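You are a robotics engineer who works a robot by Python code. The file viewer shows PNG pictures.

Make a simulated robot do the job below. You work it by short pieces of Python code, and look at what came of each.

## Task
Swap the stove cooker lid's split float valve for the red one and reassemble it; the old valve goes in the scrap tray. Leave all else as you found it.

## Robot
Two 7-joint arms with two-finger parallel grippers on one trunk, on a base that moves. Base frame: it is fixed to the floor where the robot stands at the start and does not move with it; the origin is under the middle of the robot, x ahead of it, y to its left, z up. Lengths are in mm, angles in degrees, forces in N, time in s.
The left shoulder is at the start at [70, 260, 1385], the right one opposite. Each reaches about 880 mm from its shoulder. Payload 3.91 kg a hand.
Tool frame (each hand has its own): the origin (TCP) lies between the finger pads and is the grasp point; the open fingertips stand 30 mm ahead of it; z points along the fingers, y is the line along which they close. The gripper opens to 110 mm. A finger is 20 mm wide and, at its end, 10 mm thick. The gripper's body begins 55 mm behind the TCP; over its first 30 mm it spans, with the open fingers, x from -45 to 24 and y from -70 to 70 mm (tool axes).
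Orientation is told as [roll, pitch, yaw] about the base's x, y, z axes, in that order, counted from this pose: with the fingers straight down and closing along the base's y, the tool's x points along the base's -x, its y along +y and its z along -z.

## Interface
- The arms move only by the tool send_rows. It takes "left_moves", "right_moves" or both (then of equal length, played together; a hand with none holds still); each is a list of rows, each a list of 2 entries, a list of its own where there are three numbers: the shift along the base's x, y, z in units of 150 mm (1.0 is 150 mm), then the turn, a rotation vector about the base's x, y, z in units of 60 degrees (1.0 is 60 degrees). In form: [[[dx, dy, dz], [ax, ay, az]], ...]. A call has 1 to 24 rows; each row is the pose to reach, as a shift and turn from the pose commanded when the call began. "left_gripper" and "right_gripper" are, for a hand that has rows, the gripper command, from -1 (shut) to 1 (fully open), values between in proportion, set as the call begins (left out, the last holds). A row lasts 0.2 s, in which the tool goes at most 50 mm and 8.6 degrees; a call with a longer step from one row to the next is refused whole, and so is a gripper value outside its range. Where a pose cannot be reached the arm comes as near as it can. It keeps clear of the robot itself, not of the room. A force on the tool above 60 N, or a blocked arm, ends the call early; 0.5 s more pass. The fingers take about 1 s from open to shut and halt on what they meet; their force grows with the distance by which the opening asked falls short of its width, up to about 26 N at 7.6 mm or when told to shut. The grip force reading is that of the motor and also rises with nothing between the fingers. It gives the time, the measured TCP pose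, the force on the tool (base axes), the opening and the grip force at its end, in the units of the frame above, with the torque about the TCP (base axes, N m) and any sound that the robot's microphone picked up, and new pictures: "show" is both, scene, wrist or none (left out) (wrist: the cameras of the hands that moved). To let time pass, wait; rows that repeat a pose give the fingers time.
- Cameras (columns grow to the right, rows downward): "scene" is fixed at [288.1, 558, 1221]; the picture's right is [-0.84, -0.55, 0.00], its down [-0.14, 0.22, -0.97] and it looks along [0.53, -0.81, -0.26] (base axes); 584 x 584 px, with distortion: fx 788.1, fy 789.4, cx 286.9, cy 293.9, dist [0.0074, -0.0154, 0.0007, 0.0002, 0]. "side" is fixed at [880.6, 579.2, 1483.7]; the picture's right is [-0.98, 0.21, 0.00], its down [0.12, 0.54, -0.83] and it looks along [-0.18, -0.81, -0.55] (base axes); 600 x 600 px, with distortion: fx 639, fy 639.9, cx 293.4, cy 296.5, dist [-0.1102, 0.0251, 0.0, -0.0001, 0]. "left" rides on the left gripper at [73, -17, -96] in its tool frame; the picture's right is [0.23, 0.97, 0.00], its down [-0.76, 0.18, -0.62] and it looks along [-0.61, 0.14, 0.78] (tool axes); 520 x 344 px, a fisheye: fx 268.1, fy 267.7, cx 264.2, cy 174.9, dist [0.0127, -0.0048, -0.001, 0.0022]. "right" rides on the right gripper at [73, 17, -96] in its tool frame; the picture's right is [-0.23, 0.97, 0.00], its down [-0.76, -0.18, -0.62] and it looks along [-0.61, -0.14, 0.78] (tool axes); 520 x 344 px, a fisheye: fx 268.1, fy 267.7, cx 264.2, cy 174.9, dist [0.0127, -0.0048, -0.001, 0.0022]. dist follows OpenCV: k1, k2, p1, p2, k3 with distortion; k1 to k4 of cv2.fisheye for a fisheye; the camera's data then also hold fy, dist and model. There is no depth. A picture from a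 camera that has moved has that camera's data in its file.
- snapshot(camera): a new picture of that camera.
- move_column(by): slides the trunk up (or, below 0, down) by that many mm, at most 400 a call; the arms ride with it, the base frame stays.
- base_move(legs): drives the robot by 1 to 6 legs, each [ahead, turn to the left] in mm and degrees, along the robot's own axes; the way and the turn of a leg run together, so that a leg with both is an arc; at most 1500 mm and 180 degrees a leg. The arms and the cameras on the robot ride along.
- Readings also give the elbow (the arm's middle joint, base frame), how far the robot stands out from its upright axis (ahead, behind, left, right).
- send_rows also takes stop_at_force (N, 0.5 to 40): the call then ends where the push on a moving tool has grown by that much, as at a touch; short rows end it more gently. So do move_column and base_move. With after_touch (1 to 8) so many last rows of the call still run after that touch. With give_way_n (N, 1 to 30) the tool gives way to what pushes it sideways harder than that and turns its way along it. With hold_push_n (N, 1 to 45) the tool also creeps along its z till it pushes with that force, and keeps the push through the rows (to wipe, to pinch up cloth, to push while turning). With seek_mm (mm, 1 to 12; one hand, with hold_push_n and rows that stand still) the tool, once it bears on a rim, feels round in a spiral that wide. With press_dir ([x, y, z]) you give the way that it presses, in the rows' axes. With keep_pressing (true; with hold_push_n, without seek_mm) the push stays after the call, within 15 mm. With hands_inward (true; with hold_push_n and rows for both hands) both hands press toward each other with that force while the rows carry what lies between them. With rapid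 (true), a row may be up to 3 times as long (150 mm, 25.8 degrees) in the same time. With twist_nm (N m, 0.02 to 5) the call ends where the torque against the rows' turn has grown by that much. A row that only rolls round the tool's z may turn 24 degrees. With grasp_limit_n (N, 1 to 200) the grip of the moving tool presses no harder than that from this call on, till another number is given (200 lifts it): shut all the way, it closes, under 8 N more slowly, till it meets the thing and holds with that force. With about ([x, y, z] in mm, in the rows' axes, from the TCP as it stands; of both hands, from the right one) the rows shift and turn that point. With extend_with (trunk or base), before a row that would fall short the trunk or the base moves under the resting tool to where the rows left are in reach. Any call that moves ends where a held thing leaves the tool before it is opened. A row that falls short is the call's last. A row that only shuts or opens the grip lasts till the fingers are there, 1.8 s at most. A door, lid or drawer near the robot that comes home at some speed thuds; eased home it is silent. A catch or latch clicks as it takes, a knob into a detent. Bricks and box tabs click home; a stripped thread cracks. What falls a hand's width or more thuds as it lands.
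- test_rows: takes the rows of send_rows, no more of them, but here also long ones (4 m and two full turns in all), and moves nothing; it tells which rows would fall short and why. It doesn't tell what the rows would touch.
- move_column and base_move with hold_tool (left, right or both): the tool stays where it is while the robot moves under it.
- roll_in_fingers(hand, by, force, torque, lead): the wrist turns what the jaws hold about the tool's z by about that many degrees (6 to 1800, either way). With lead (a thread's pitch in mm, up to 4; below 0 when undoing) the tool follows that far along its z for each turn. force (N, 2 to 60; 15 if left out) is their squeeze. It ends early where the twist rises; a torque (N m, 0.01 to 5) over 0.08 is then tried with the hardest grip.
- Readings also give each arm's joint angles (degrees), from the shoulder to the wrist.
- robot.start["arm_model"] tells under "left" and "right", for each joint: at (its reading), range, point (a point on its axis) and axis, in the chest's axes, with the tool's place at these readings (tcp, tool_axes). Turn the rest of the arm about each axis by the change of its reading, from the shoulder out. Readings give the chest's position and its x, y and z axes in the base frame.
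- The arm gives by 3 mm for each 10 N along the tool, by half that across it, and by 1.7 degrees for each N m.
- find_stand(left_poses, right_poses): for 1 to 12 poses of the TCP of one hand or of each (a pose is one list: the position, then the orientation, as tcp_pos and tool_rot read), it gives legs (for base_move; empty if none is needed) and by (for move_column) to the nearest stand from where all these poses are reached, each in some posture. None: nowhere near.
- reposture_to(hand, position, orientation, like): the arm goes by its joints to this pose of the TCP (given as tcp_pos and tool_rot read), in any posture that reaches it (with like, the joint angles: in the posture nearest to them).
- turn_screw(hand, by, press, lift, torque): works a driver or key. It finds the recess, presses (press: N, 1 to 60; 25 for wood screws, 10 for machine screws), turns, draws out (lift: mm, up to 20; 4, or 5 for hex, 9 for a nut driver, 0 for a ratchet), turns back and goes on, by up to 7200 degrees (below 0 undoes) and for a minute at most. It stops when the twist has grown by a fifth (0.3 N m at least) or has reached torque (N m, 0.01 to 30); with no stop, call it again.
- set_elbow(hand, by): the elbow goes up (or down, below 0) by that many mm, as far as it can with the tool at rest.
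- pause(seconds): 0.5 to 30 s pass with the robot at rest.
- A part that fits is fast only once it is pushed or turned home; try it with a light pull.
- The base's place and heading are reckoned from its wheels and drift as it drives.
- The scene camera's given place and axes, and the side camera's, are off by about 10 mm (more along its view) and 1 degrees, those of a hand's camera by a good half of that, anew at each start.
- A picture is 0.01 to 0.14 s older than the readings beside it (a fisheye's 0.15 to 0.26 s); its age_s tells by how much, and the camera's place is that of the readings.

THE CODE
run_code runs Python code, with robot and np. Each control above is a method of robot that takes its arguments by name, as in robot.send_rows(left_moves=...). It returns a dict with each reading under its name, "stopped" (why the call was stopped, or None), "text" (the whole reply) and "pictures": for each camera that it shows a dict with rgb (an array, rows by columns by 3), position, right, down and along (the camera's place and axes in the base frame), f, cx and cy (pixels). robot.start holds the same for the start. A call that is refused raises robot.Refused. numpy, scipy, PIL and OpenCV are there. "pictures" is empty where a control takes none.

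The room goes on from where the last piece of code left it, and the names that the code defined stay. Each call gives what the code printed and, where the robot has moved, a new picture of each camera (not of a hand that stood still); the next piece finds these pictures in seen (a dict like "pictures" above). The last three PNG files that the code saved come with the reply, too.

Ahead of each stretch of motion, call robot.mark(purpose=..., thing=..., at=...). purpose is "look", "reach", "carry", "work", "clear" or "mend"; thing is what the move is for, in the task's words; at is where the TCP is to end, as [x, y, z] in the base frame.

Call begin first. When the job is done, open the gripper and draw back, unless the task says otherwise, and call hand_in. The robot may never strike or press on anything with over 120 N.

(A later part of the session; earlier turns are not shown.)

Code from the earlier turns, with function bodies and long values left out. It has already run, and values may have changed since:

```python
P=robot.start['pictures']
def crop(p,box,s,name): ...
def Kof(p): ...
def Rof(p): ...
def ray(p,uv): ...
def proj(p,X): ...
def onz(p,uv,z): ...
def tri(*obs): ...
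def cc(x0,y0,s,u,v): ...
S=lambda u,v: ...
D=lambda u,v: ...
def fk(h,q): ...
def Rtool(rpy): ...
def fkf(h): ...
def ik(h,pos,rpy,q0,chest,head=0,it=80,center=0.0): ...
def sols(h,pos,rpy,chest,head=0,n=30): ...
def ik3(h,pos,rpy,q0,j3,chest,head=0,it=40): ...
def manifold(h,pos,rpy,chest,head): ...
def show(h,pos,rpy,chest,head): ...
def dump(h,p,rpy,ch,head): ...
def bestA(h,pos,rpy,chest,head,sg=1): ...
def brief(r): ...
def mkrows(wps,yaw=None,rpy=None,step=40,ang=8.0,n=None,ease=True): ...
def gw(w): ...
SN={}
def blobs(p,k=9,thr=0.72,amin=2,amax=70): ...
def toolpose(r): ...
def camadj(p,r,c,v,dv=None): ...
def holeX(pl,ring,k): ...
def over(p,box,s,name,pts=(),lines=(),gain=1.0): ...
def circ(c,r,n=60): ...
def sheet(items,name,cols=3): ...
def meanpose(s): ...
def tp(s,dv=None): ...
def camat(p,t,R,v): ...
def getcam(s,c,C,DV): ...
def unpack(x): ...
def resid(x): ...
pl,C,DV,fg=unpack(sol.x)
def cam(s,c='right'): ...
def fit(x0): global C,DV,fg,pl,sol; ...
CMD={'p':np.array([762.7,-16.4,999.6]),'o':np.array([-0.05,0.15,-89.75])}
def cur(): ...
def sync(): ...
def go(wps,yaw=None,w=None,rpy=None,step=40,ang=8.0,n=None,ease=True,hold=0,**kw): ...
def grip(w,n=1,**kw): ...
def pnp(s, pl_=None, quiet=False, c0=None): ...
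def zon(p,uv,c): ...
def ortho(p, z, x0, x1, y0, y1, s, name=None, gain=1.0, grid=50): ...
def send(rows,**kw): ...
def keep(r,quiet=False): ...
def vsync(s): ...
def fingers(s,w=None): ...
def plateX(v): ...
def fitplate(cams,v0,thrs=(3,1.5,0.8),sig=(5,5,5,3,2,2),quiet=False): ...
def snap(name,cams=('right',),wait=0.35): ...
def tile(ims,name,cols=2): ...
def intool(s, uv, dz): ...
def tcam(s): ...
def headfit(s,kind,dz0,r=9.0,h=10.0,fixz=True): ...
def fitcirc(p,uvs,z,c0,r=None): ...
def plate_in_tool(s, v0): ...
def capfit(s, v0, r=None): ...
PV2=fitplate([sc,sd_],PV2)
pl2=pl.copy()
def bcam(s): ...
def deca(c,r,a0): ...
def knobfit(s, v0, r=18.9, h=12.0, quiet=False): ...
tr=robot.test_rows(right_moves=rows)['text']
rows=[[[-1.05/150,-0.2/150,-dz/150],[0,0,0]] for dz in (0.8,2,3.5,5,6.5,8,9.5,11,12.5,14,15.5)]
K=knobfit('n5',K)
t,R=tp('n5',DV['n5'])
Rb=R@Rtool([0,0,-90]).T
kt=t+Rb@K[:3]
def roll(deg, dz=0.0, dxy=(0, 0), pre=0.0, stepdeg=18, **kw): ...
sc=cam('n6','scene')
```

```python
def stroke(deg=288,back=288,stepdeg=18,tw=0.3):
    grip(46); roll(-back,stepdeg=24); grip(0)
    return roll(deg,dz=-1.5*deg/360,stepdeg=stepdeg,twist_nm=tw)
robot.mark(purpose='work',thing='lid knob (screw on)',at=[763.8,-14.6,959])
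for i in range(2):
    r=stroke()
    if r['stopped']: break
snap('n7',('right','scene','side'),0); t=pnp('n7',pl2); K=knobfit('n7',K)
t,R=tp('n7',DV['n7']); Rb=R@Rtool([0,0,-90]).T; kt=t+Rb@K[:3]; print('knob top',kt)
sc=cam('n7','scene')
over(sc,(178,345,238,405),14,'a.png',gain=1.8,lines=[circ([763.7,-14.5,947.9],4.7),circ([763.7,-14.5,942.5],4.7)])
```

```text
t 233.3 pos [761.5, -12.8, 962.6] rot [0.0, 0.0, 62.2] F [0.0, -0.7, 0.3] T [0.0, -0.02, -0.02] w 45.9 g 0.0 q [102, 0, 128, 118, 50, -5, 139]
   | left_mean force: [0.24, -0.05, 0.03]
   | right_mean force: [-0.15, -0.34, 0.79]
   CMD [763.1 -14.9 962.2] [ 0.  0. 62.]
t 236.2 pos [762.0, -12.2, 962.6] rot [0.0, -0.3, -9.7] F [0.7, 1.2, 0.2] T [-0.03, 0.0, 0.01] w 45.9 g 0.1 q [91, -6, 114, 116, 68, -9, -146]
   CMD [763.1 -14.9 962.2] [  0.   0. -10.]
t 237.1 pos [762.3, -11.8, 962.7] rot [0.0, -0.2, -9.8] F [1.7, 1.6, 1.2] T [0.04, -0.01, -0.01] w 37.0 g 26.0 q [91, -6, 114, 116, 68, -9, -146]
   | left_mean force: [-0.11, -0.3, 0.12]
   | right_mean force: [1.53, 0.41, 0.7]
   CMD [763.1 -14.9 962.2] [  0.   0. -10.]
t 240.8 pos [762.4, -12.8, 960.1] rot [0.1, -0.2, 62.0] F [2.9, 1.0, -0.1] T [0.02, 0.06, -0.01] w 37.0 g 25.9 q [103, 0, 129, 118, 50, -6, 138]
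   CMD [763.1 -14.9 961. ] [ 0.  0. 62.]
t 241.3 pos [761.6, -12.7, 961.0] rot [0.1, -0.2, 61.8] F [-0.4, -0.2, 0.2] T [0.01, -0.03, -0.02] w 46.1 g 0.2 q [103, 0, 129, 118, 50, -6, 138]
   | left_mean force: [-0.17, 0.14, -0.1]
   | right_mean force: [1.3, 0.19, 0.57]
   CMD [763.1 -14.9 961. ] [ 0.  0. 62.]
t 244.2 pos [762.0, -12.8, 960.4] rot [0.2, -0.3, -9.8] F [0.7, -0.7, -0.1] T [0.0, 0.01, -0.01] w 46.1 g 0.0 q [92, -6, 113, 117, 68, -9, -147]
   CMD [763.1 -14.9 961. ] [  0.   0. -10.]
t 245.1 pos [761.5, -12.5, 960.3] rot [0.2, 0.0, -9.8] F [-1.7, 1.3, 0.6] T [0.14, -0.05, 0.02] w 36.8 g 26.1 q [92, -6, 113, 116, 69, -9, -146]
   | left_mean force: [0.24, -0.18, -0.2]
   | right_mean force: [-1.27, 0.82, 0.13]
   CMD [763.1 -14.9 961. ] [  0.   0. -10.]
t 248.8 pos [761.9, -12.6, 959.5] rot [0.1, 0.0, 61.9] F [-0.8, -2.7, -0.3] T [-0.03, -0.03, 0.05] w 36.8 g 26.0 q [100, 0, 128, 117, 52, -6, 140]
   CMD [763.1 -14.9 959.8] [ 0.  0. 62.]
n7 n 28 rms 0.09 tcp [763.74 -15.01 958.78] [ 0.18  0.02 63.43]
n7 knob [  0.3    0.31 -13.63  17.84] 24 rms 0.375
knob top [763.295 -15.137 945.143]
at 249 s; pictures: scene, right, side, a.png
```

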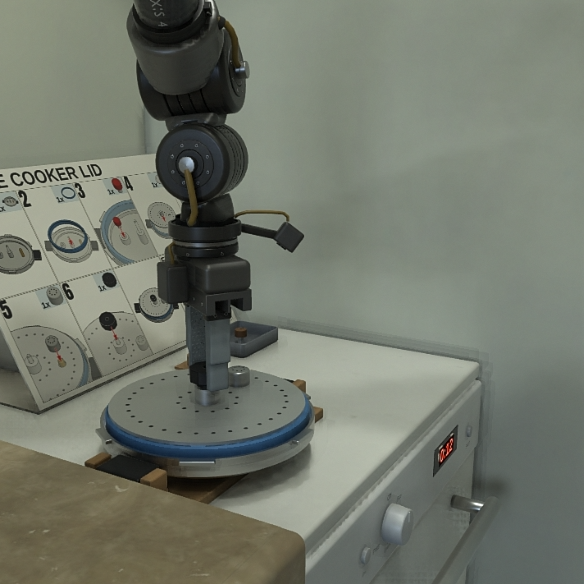

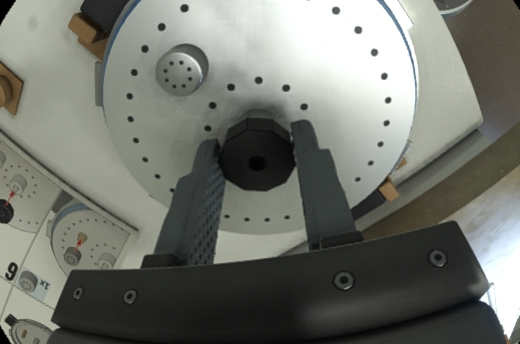

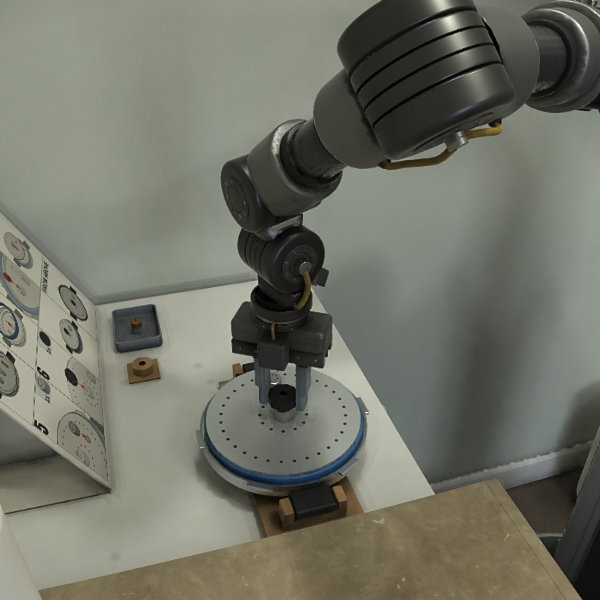

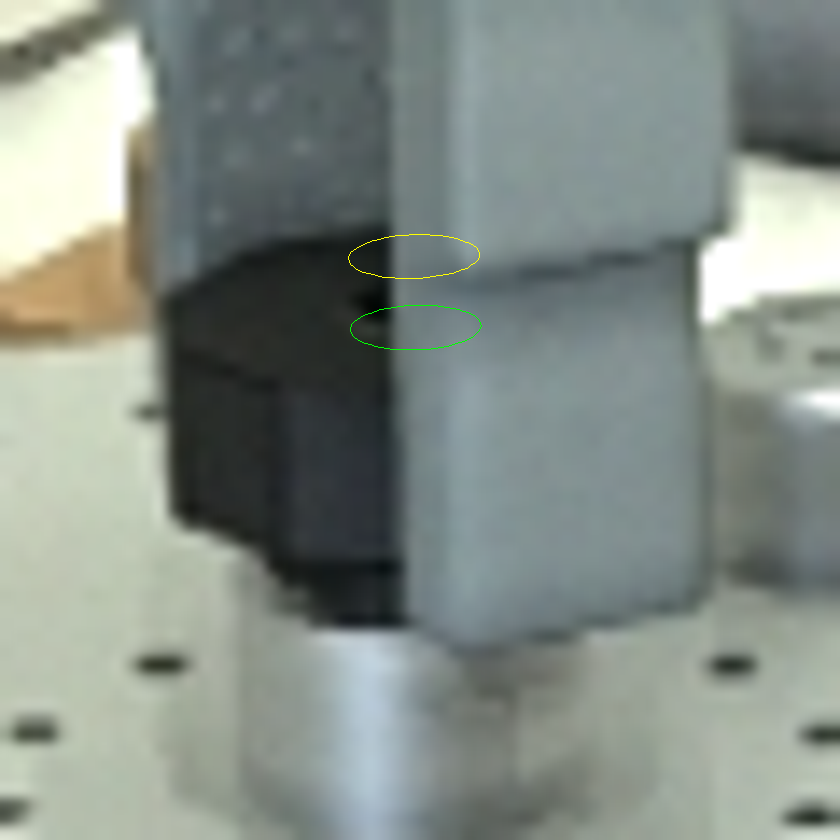

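```python
r=stroke(288,288,16,0.3)
if not r['stopped']:
    r=stroke(216,288,6*1.5,0.3)
snap('n8',('right','scene','side'),0); t=pnp('n8',pl2)
sc=cam('n8','scene')
PV3=fitplate([sc,cam('n8','side')],PV2)
over(sc,(178,345,238,405),14,'a.png',gain=1.8,lines=[circ([763.7,-14.5,947.9],4.7),circ([763.7,-14.5,942.5],4.7)])
```

```text
t 249.9 pos [761.5, -10.8, 959.5] rot [0.1, 0.0, 61.9] F [-0.2, -0.4, 0.1] T [0.01, -0.02, -0.02] w 45.9 g 0.0 q [101, 0, 128, 117, 52, -6, 140]
   | left_mean force: [-0.09, 0.16, -0.2]
   | right_mean force: [-0.21, -1.23, -1.12]
   CMD [763.1 -14.9 959.8] [ 0.  0. 62.]
t 252.7 pos [763.0, -12.7, 959.1] rot [0.0, -0.2, -9.7] F [-0.4, 0.3, 0.1] T [0.0, -0.03, 0.0] w 45.9 g 0.0 q [90, -7, 111, 116, 71, -10, -146]
   CMD [763.1 -14.9 959.8] [  0.   0. -10.]
t 253.6 pos [763.0, -13.5, 960.0] rot [0.1, -0.2, -10.1] F [-0.1, -0.4, 0.6] T [0.03, 0.02, 0.01] w 36.8 g 26.7 q [90, -7, 111, 116, 71, -10, -146]
   | left_mean force: [-0.03, -0.33, 0.04]
   | right_mean force: [-0.06, -0.01, 0.19]
   CMD [763.1 -14.9 959.8] [  0.   0. -10.]
t 257.7 pos [762.0, -11.9, 958.0] rot [0.0, -0.3, 61.9] F [-0.6, 0.0, 2.0] T [0.03, -0.04, 0.02] w 36.8 g 25.9 q [101, 0, 128, 117, 51, -6, 139]
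   CMD [763.1 -14.9 958.6] [ 0.  0. 62.]
t 258.6 pos [761.7, -12.1, 957.7] rot [0.0, -0.3, 61.9] F [0.2, 0.2, -0.1] T [-0.01, -0.03, 0.0] w 45.9 g 0.1 q [101, 0, 128, 117, 51, -6, 139]
   | left_mean force: [-0.27, -0.11, 0.05]
   | right_mean force: [0.07, 0.3, 0.34]
   CMD [763.1 -14.9 958.6] [ 0.  0. 62.]
t 261.5 pos [762.9, -13.5, 957.6] rot [-0.1, -0.3, -9.9] F [0.5, -0.2, 0.2] T [0.05, -0.04, 0.01] w 45.9 g 0.1 q [89, -7, 112, 116, 70, -11, -145]
   CMD [763.1 -14.9 958.6] [  0.   0. -10.]
t 262.2 pos [762.8, -13.5, 957.7] rot [-0.1, -0.2, -9.8] F [0.3, 0.1, 0.3] T [-0.01, -0.01, -0.02] w 37.0 g 25.5 q [89, -7, 112, 115, 70, -10, -145]
   | left_mean force: [-0.21, -0.21, 0.09]
   | right_mean force: [-0.19, 0.0, -0.08]
   CMD [763.1 -14.9 958.6] [  0.   0. -10.]
t 267.4 pos [761.9, -12.6, 958.5] rot [0.0, -0.3, 133.9] F [-2.2, 1.1, 0.4] T [0.0, -0.02, 0.01] w 37.0 g 26.1 q [100, -1, 126, 117, 53, -6, 68]
   CMD [763.1 -14.9 957.7] [  0.   0. 134.]
n8 n 27 rms 0.11 tcp [763.38 -14.21 957.06] [  0.05  -0.26 137.17]
plate [763.58 -13.31 908.58  -0.56   0.02  -0.01] n [36, 35] rms 0.11
at 267 s; pictures: scene, right, side, a.png
```

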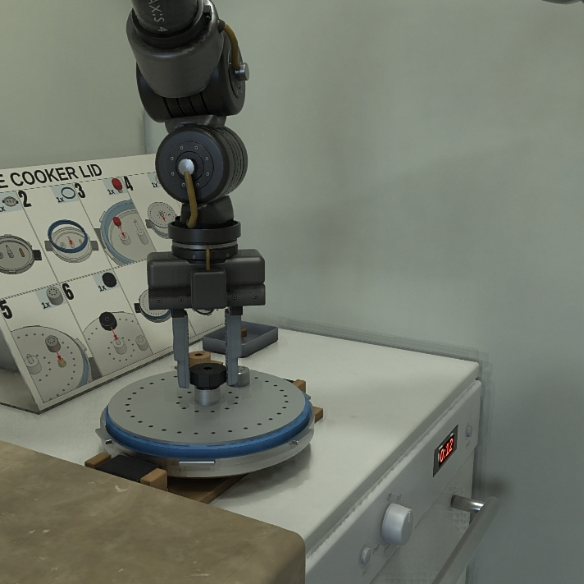

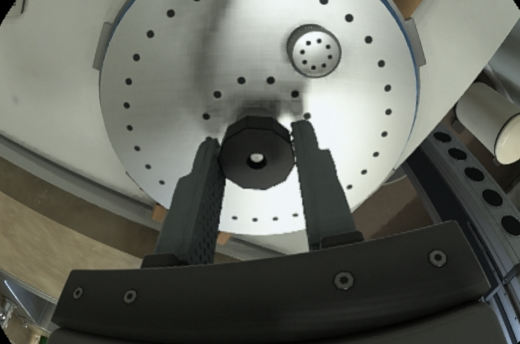

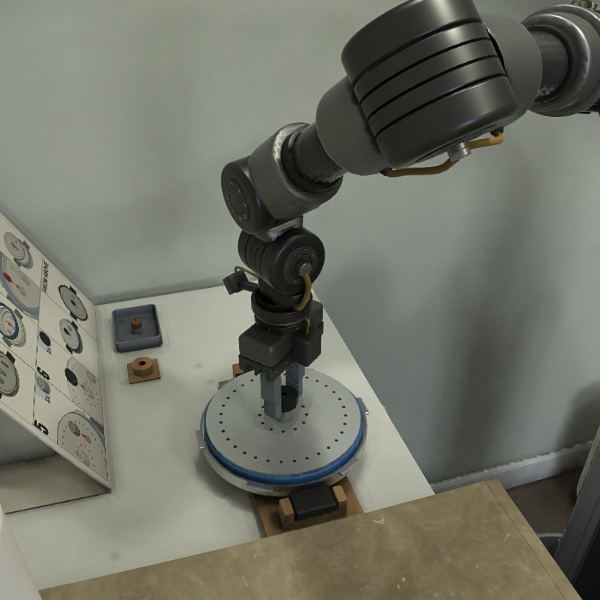

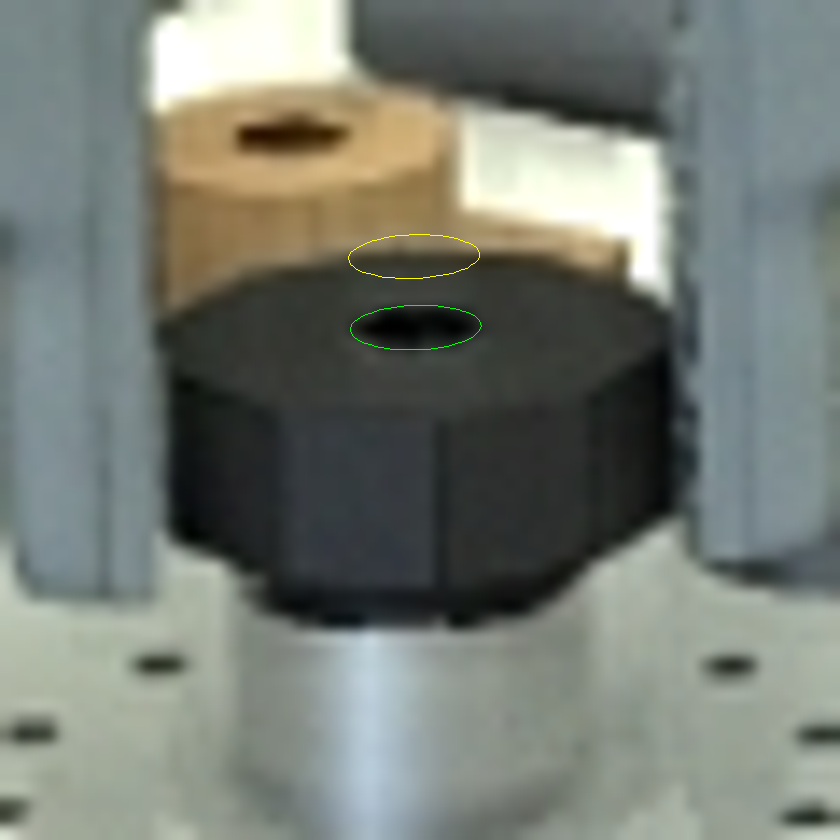

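```python
r=roll(92,dz=-0.3,stepdeg=4,twist_nm=0.3)
snap('n9',('right','scene','side'),0)
PV3=fitplate([cam('n9','scene'),cam('n9','side')],PV3)
```

```text
t 273.3 pos [763.1, -11.4, 957.4] rot [0.1, -0.4, 42.9] F [1.4, 3.1, 1.1] T [-0.04, -0.03, 0.29] w 37.0 g 25.5 q [102, 0, 129, 118, 50, -6, 158]
   CMD [763.1 -14.9 957.4] [ 0.  0. 42.]
plate [763.56 -13.32 908.58  -0.7    0.02  -0.02] n [37, 36] rms 0.08
at 273 s; pictures: scene, right, side
```

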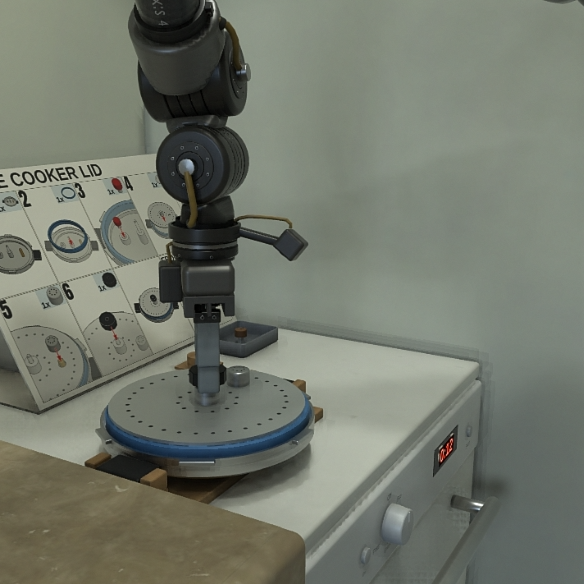

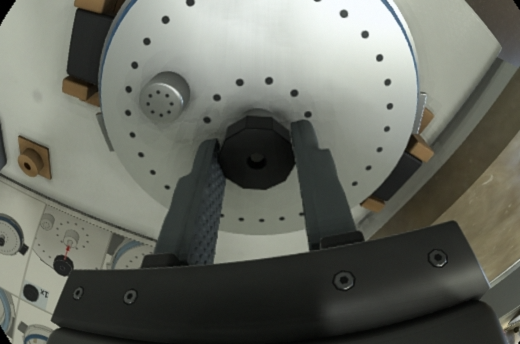

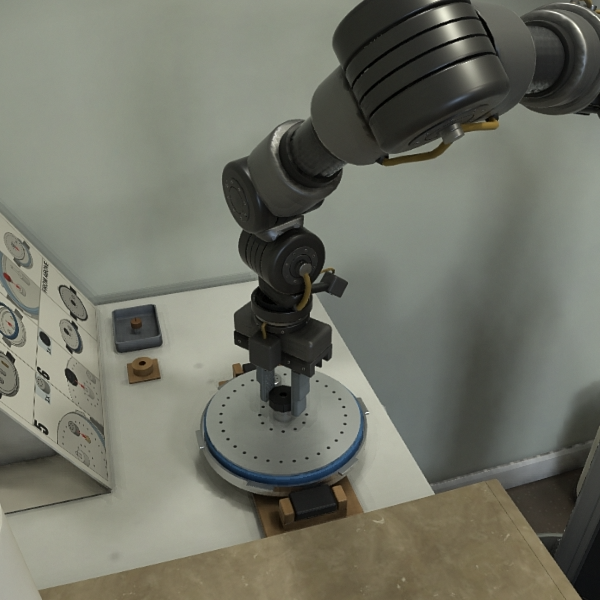

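```python
r=roll(9,stepdeg=1.0,twist_nm=0.3)
snap('n10',('right','scene','side'),0)
PV3=fitplate([cam('n10','scene'),cam('n10','side')],PV3)
K=knobfit('n9',[0.3,0.3,-14.5,18]);K=knobfit('n10',K)
```

```text
t 275.3 pos [763.2, -11.4, 957.4] rot [0.0, -0.2, 33.7] F [2.7, 1.1, -0.5] T [0.13, 0.05, 0.33] w 37.0 g 26.7 q [102, 0, 130, 118, 49, -6, 167]
   CMD [763.1 -14.9 957.4] [ 0.  0. 33.]
plate [763.56 -13.32 908.58  -0.84   0.02  -0.02] n [37, 35] rms 0.08
n9 knob [  0.29   1.3  -13.75  16.85] 23 rms 0.235
n10 knob [  0.3    1.27 -13.79  16.95] 24 rms 0.385
at 275 s; pictures: scene, right, side
```

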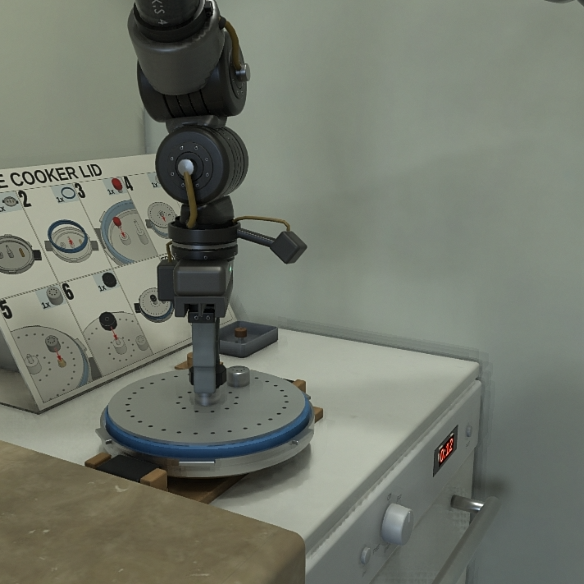

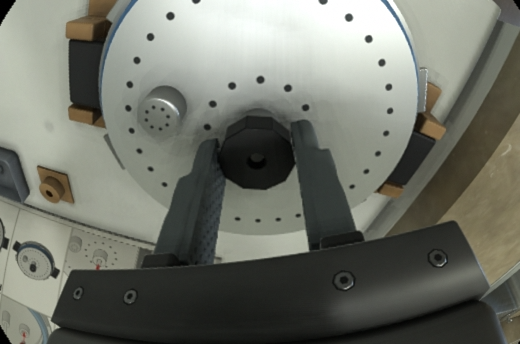

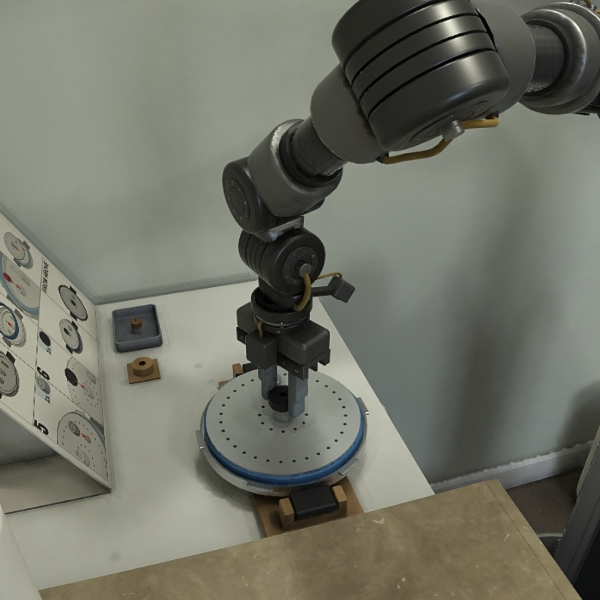

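```python
grip(46); roll(-108,stepdeg=24)
snap('n11',('right','scene','side'),0)
def bore(p,z0):
    uv=proj(p,[763.7,-14.2,z0]); g=p['rgb'].astype(float).mean(2)
    for it in range(4):
        x,y=uv; yy,xx=np.mgrid[int(y)-5:int(y)+7,int(x)-9:int(x)+11]; gg=g[yy,xx]
        e=((xx-x)/7.0)**2+((yy-y)/3.2)**2; bg=np.median(gg[(e>1)&(e<1.8)])
        w=np.clip(bg*0.85-gg,0,None)*(e<1.1); uv=np.array([(w*xx).sum(),(w*yy).sum()])/w.sum()
    return uv
for s_ in ('s0','s1','s2','s3','s4','s5','n8','n11'):
    p=cam(s_,'scene'); uv=bore(p,945.3 if s_=='s5' else 942.5); print(s_,uv.round(2),zon(p,uv,np.array([763.6,-14.3])))
PV3=fitplate([cam('n11','scene'),cam('n11','side')],PV3)
tile([over(cam(s_,'scene'),(183,355,253,410),8,None,gain=1.8) for s_ in ('s3','n11')]+[over(cam(s_,'side'),(250,370,320,425),8,None,gain=1.5) for s_ in ('s3','n11')],'a.png')
```

```text
t 276.1 pos [762.2, -13.4, 958.1] rot [0.0, -0.2, 33.1] F [0.1, 0.2, -0.3] T [0.08, 0.0, -0.01] w 45.7 g 0.1 q [102, 1, 130, 118, 49, -6, 168]
   | left_mean force: [0.33, -0.02, -0.37]
   | right_mean force: [1.0, 0.69, -0.69]
   CMD [763.1 -14.9 957.4] [ 0.  0. 33.]
t 277.6 pos [763.3, -12.0, 957.4] rot [0.2, -0.1, 141.0] F [1.2, 0.0, -0.7] T [0.02, 0.0, 0.01] w 45.7 g 0.1 q [97, -3, 121, 117, 59, -7, 62]
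   CMD [763.1 -14.9 957.4] [  0.   0. 141.]
s0 [207.17 367.73] (np.float64(942.79), 0.0)
s1 [207.15 367.76] (np.float64(942.76), 0.02)
s2 [207.19 367.75] (np.float64(942.77), 0.02)
s3 [207.1  367.73] (np.float64(942.8), 0.08)
s4 [207.19 367.68] (np.float64(942.84), 0.02)
s5 [207.2  365.47] (np.float64(945.2), 0.07)
n8 [207.32 367.83] (np.float64(942.68), 0.14)
n11 [207.13 368.1 ] (np.float64(942.4), 0.05)
plate [763.57 -13.32 908.58  -0.86   0.02  -0.01] n [36, 35] rms 0.1
at 278 s; pictures: scene, right, side, a.png
```

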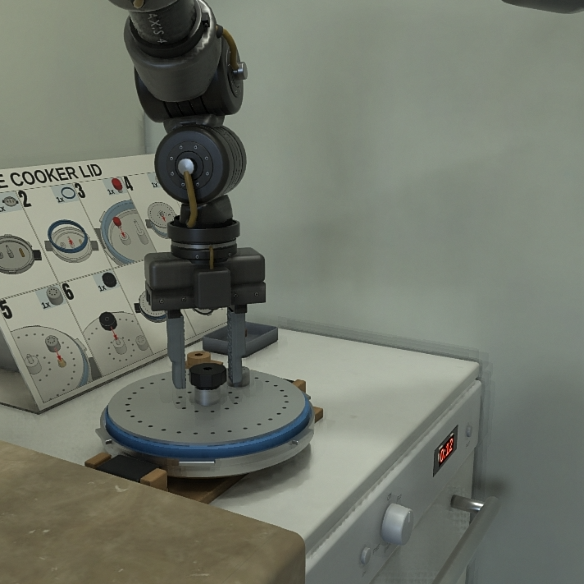

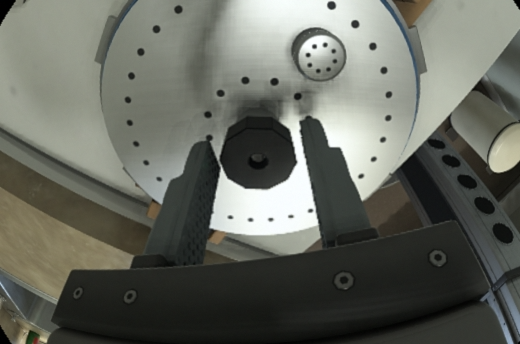

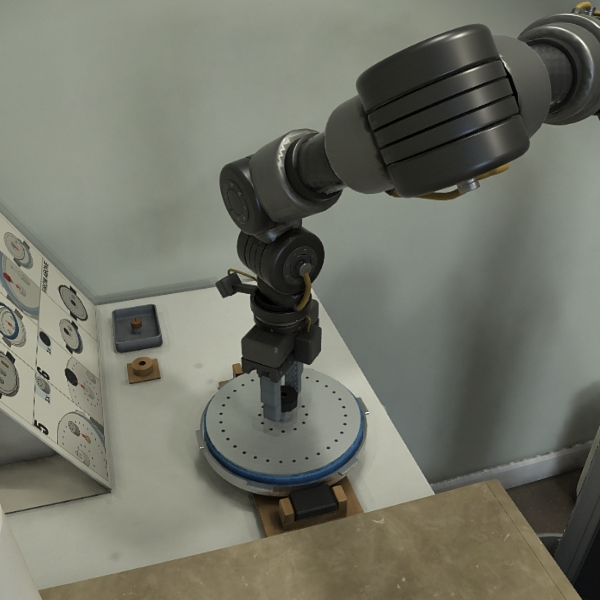

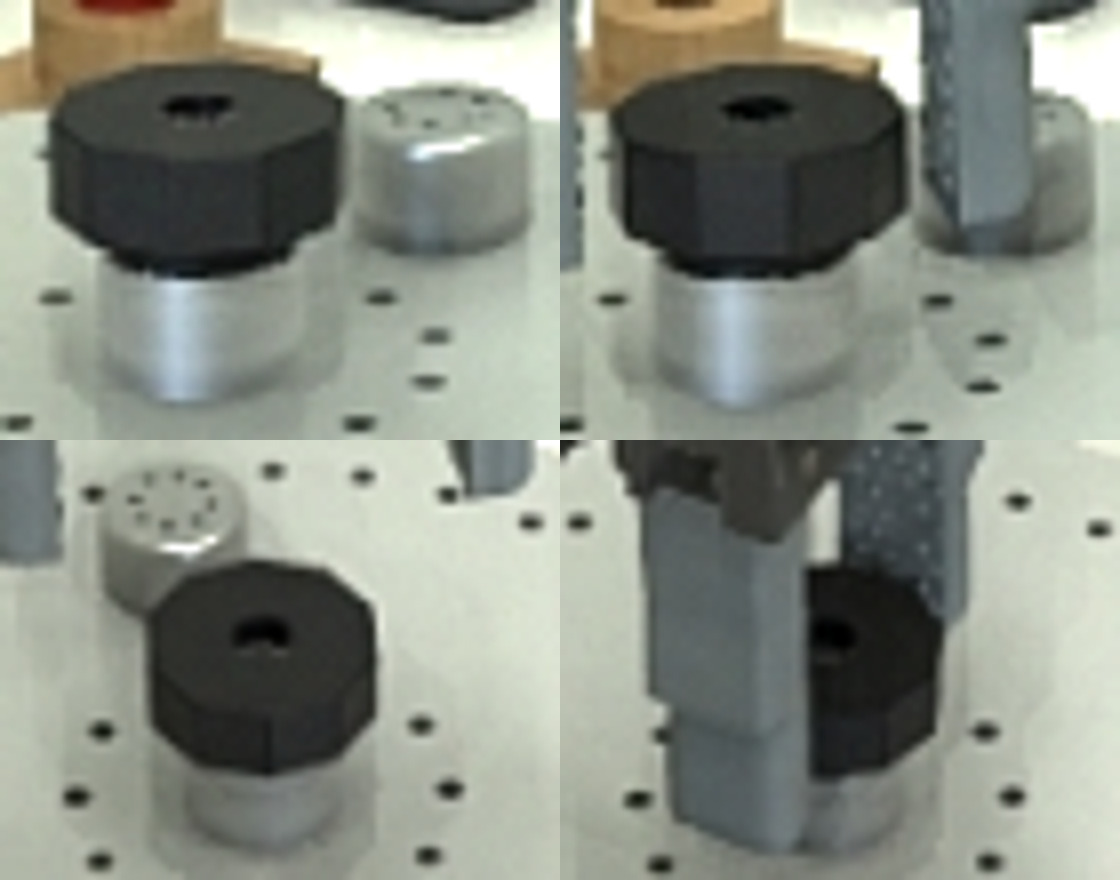

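```python
grip(0)
r=roll(44,dz=-0.15,stepdeg=2.0,twist_nm=0.48)
snap('n12',('right','scene','side'),0)
PV3=fitplate([cam('n12','scene'),cam('n12','side')],PV3); K=knobfit('n12',K)
```

```text
t 278.3 pos [763.2, -12.2, 957.2] rot [0.3, -0.1, 141.1] F [-0.1, -1.5, 1.0] T [0.02, -0.04, 0.01] w 36.8 g 25.8 q [97, -3, 121, 117, 59, -6, 62]
   | left_mean force: [0.25, -0.61, -0.16]
   | right_mean force: [-0.33, -0.31, 0.41]
   CMD [763.1 -14.9 957.4] [  0.   0. 141.]
t 285.1 pos [761.6, -12.8, 957.7] rot [-0.2, -0.1, 97.9] F [-0.4, -0.7, 0.4] T [-0.04, -0.04, -0.04] w 35.4 g 25.5 q [99, -2, 125, 117, 55, -7, 104]
   | stopped in row 22 (right hand): the torque grew by the amount asked; the commanded pose is now the measured one
   CMD [763.1 -14.9 957.4] [  0.   0. 141.]
plate [763.68 -13.24 908.55  -1.52   0.03  -0.01] n [37, 35] rms 0.11
n12 knob [  0.43   0.3  -13.2   18.24] 22 rms 0.66
at 285 s; pictures: scene, right, side
```

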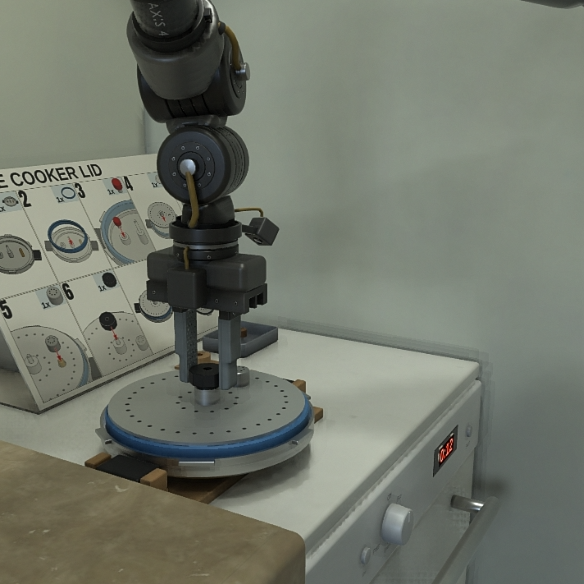

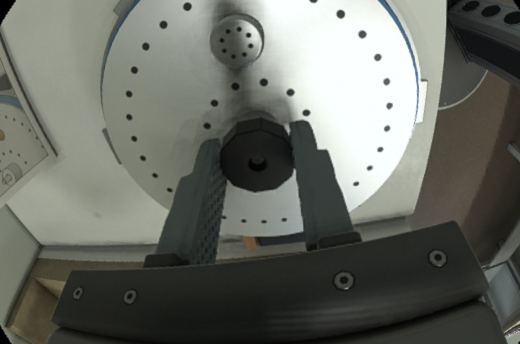

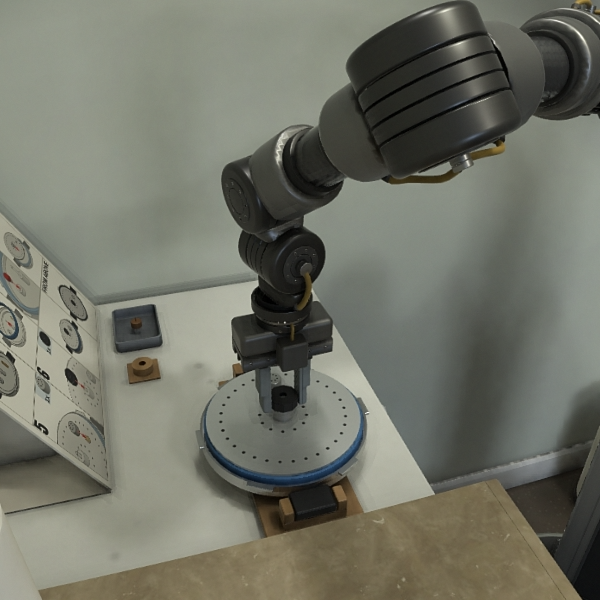

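```python
sync(); print(CMD)
best=[]
for ph in (0,9,18,27):
    best.append(knobfit('n12',[0.3,0.5,-14.5,ph]))
K11=knobfit('n11',[0.3,0.5,-14.5,17])
tile([over(bcam(s_),(205,100,310,205),5.5,None,gain=2.2) for s_ in ('n11','n12')]+[over(cam(s_,'scene'),(183,355,253,410),8,None,gain=1.8) for s_ in ('n11','n12')],'a.png')
p=cam('n12','scene'); uv=bore(p,942.5); print(uv,zon(p,uv,np.array([763.6,-14.3])))
```

```text
{'p': array([761.6, -12.8, 957.7]), 'o': array([-0.2, -0.1, 97.9])}
Traceback (most recent call last):
  File "code75", line 5, in <module>
    best.append(knobfit('n12',[0.3,0.5,-14.5,ph]))
                ~~~~~~~^^^^^^^^^^^^^^^^^^^^^^^^^^
  File "code64", line 35, in knobfit
    so=least_squares(f,v,loss='soft_l1'); v=so.x
  File "code64", line 34, in f
    return np.r_[((proj(p,[o[k][0] for k in idx])-tg)*ns).sum(1)/0.25,(v-v0)/[5,5,0.7,10]]
                           ~^^^
IndexError: list index out of range
at 285 s; pictures: none, as the robot has not moved
```

```python
tile([over(bcam(s_),(205,100,310,205),5.5,None,gain=2.2) for s_ in ('n11','n12')]+[over(cam(s_,'scene'),(183,355,253,410),8,None,gain=1.8) for s_ in ('n11','n12')],'a.png')
p=cam('n12','scene'); uv=bore(p,942.5); print(uv,zon(p,uv,np.array([763.6,-14.3])))
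```

```text
[207.01  368.117] (np.float64(942.39), 0.17)
at 285 s; pictures: a.png
```

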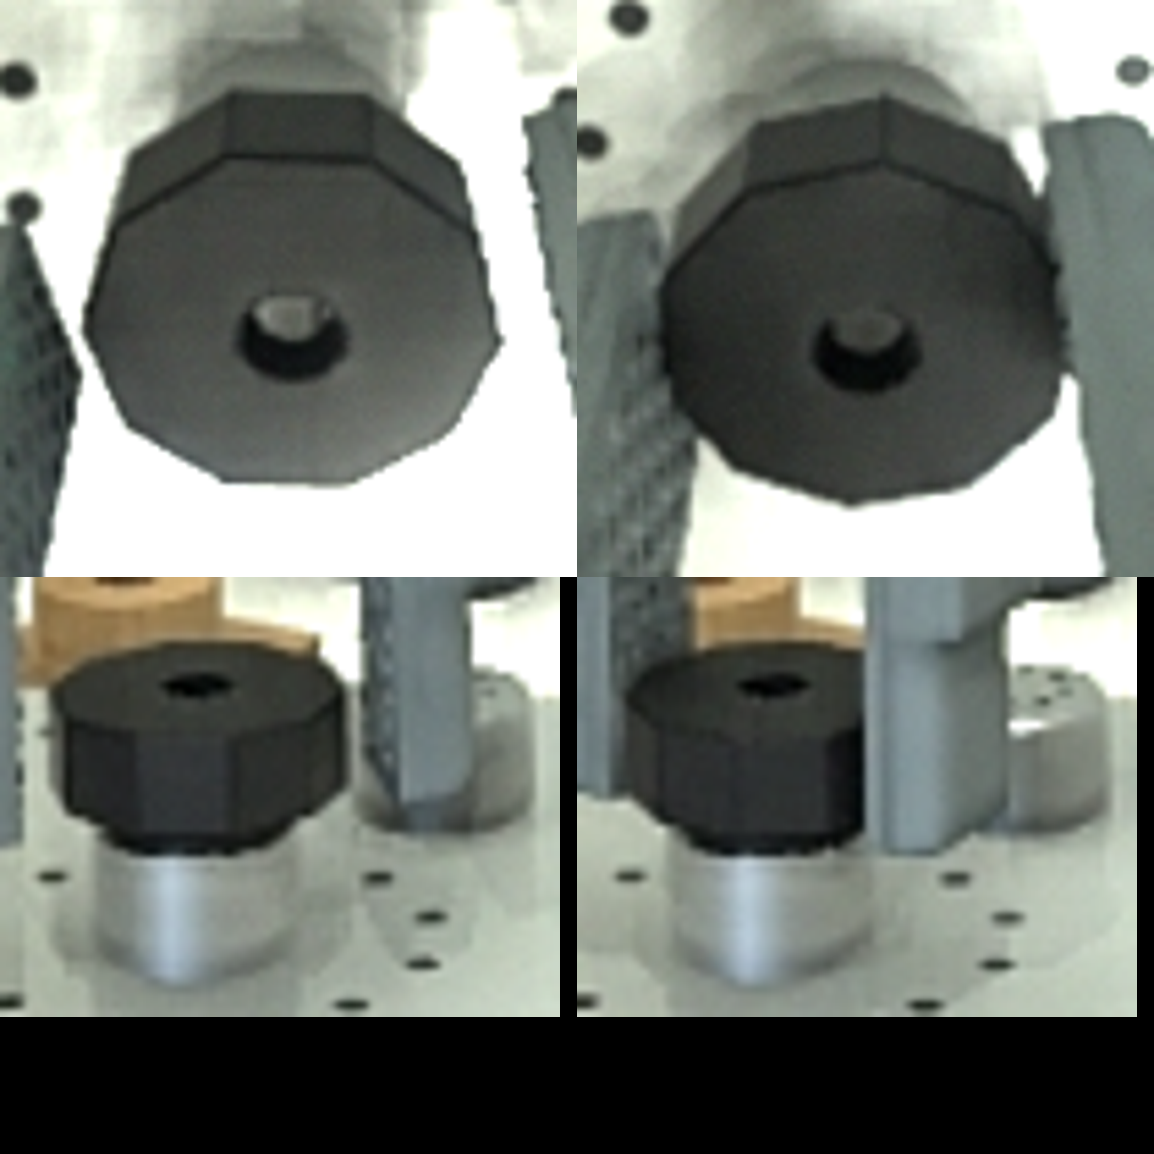

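```python
robot.mark(purpose='clear',thing='lid knob',at=[760,-150,1060])
grip(60)
p=CMD['p'].copy()
rows=mkrows([[p[0],p[1],1000],[762,-60,1050],[760,-150,1060]],step=32)
tr=robot.test_rows(right_moves=rows)['text']; print(tr)
if 'every row is in reach' in tr:
    send(rows,right_gripper=1.0)
snap('z',('right','scene','side'),0)
PV3=fitplate([cam('z','scene'),cam('z','side')],PV3)
a=dict(cam('z','scene')); b=dict(a); b['rgb']=SN['s0']['scene']['rgb']
tile([over(b,(70,305,340,515),3.4,None),over(a,(70,305,340,515),3.4,None)],'a.png',1)
a=dict(cam('z','side')); b=dict(a); b['rgb']=P['side']['rgb']
tile([over(b,(100,290,390,545),3,None),over(a,(100,290,390,545),3,None)],'b.png',1)
```

```text
t 285.8 pos [761.9, -12.5, 957.5] rot [-0.2, -0.1, 97.9] F [0.2, 0.1, -0.6] T [-0.02, 0.02, 0.02] w 60.3 g 0.1 q [99, -2, 125, 117, 55, -7, 104]
   | left_mean force: [0.03, -0.23, 0.1]
   | right_mean force: [-0.17, -0.48, 0.12]
   CMD [761.6 -12.8 957.7] [-0.2 -0.1 97.9]
every row is in reach
t 288.2 pos [760.4, -149.1, 1059.9] rot [-0.2, 0.0, 97.9] F [-1.3, 0.5, 0.0] T [0.0, 0.02, 0.04] w 109.8 g 0.1 q [112, 15, 108, 124, 59, 5, 77]
   CMD [ 760. -150. 1060.] [-0.2 -0.1 97.9]
plate [763.69 -13.24 908.56  -1.51   0.02  -0.01] n [37, 41] rms 0.09
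at 288 s; pictures: scene, right, side, a.png, b.png
```

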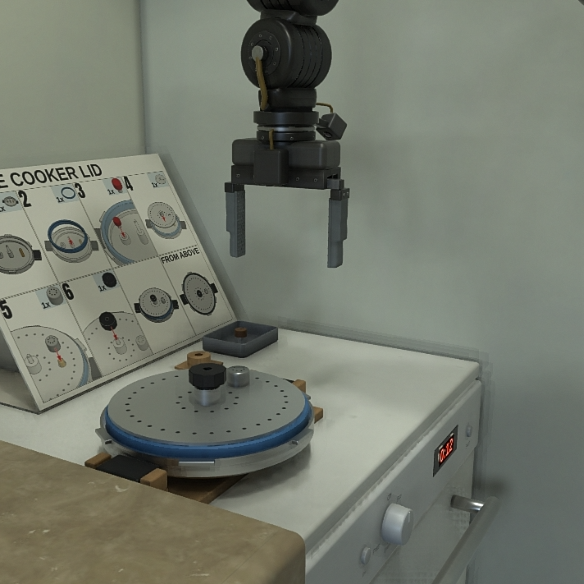

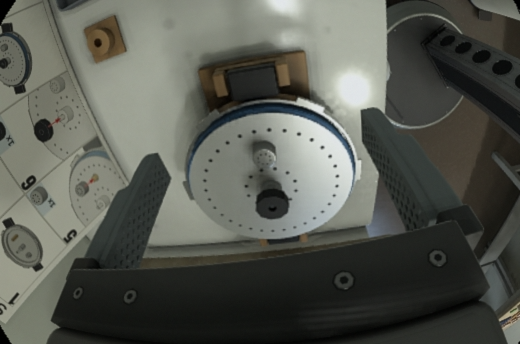

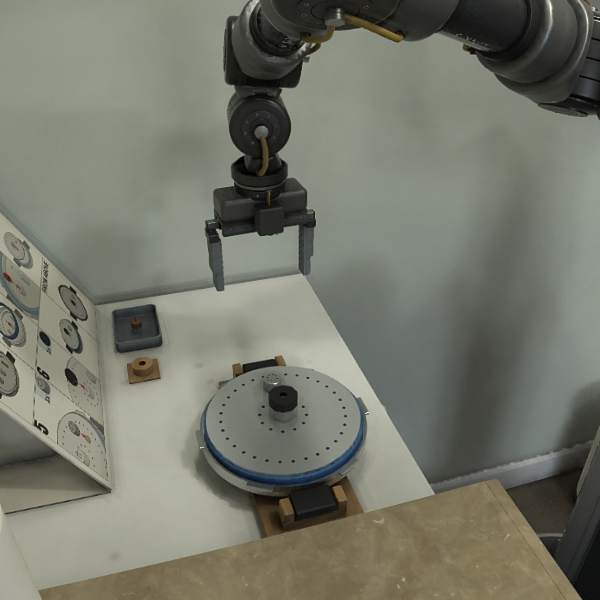

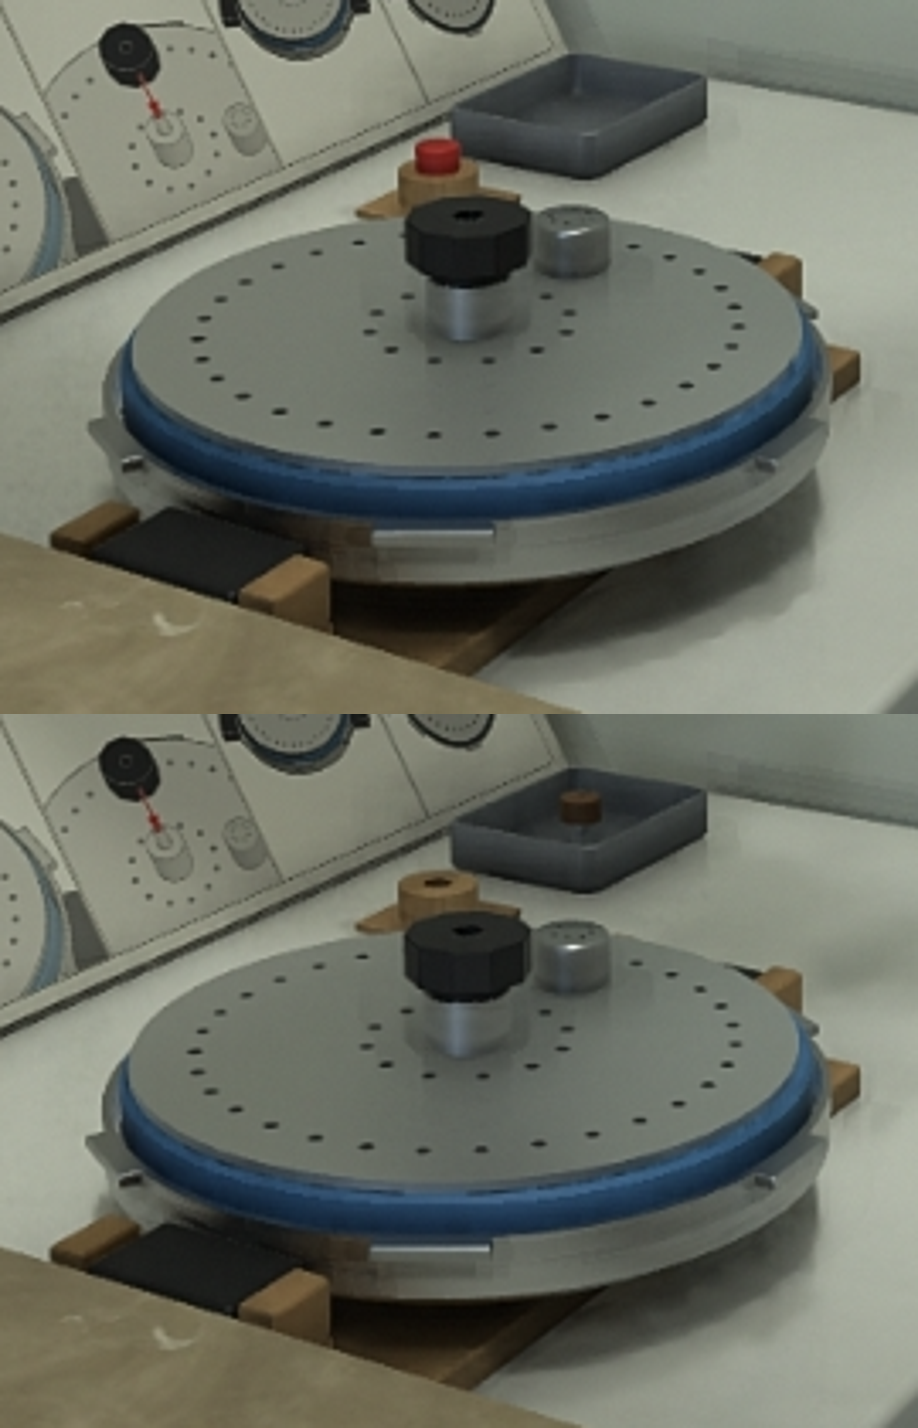

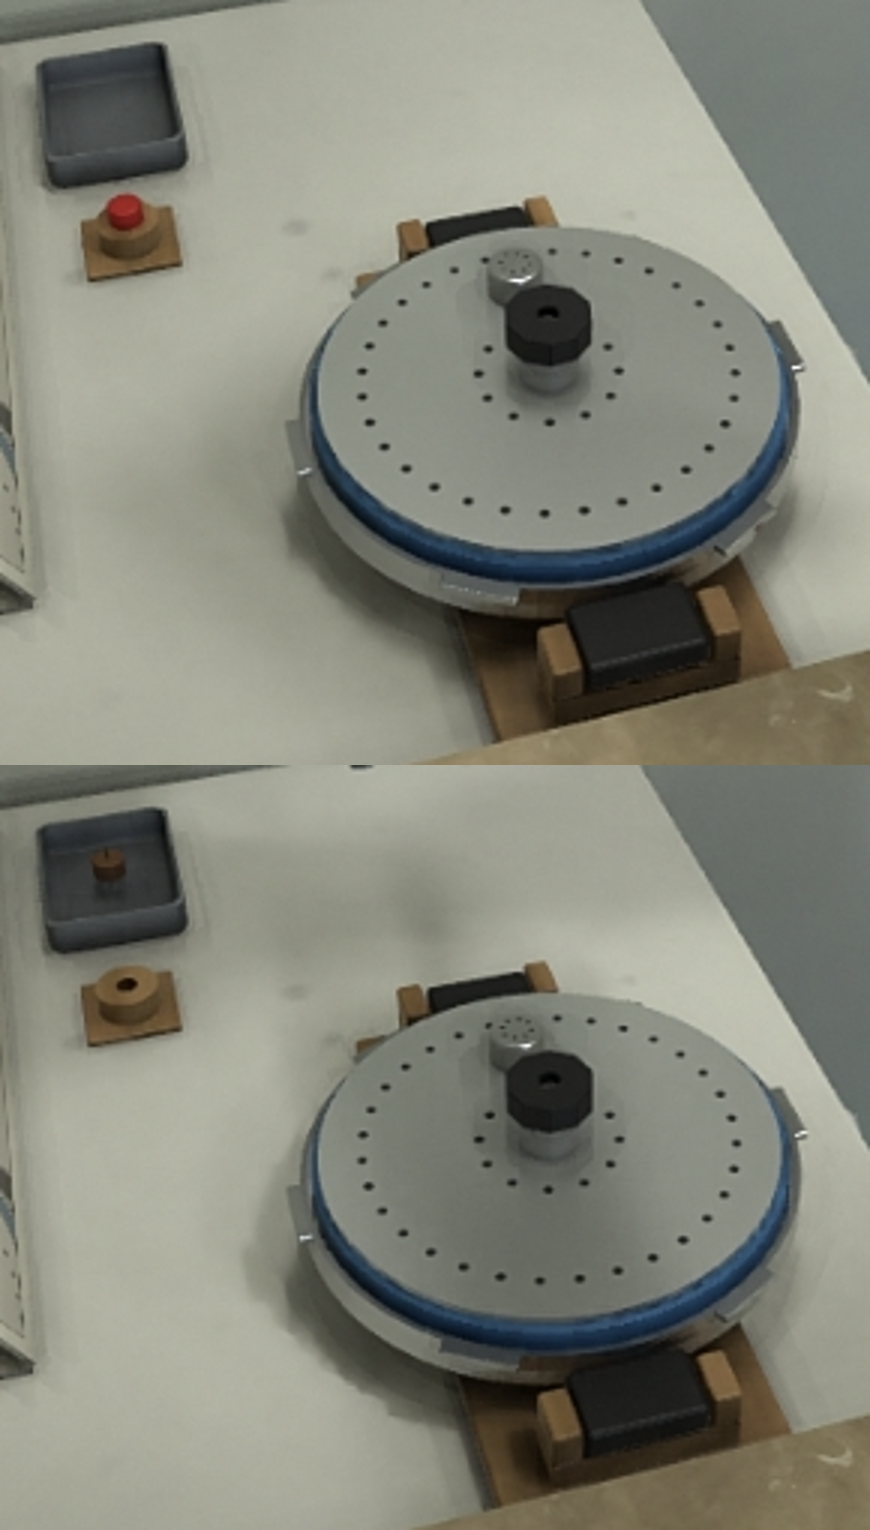

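Request:
hand_in()

```text
Handed in.
```

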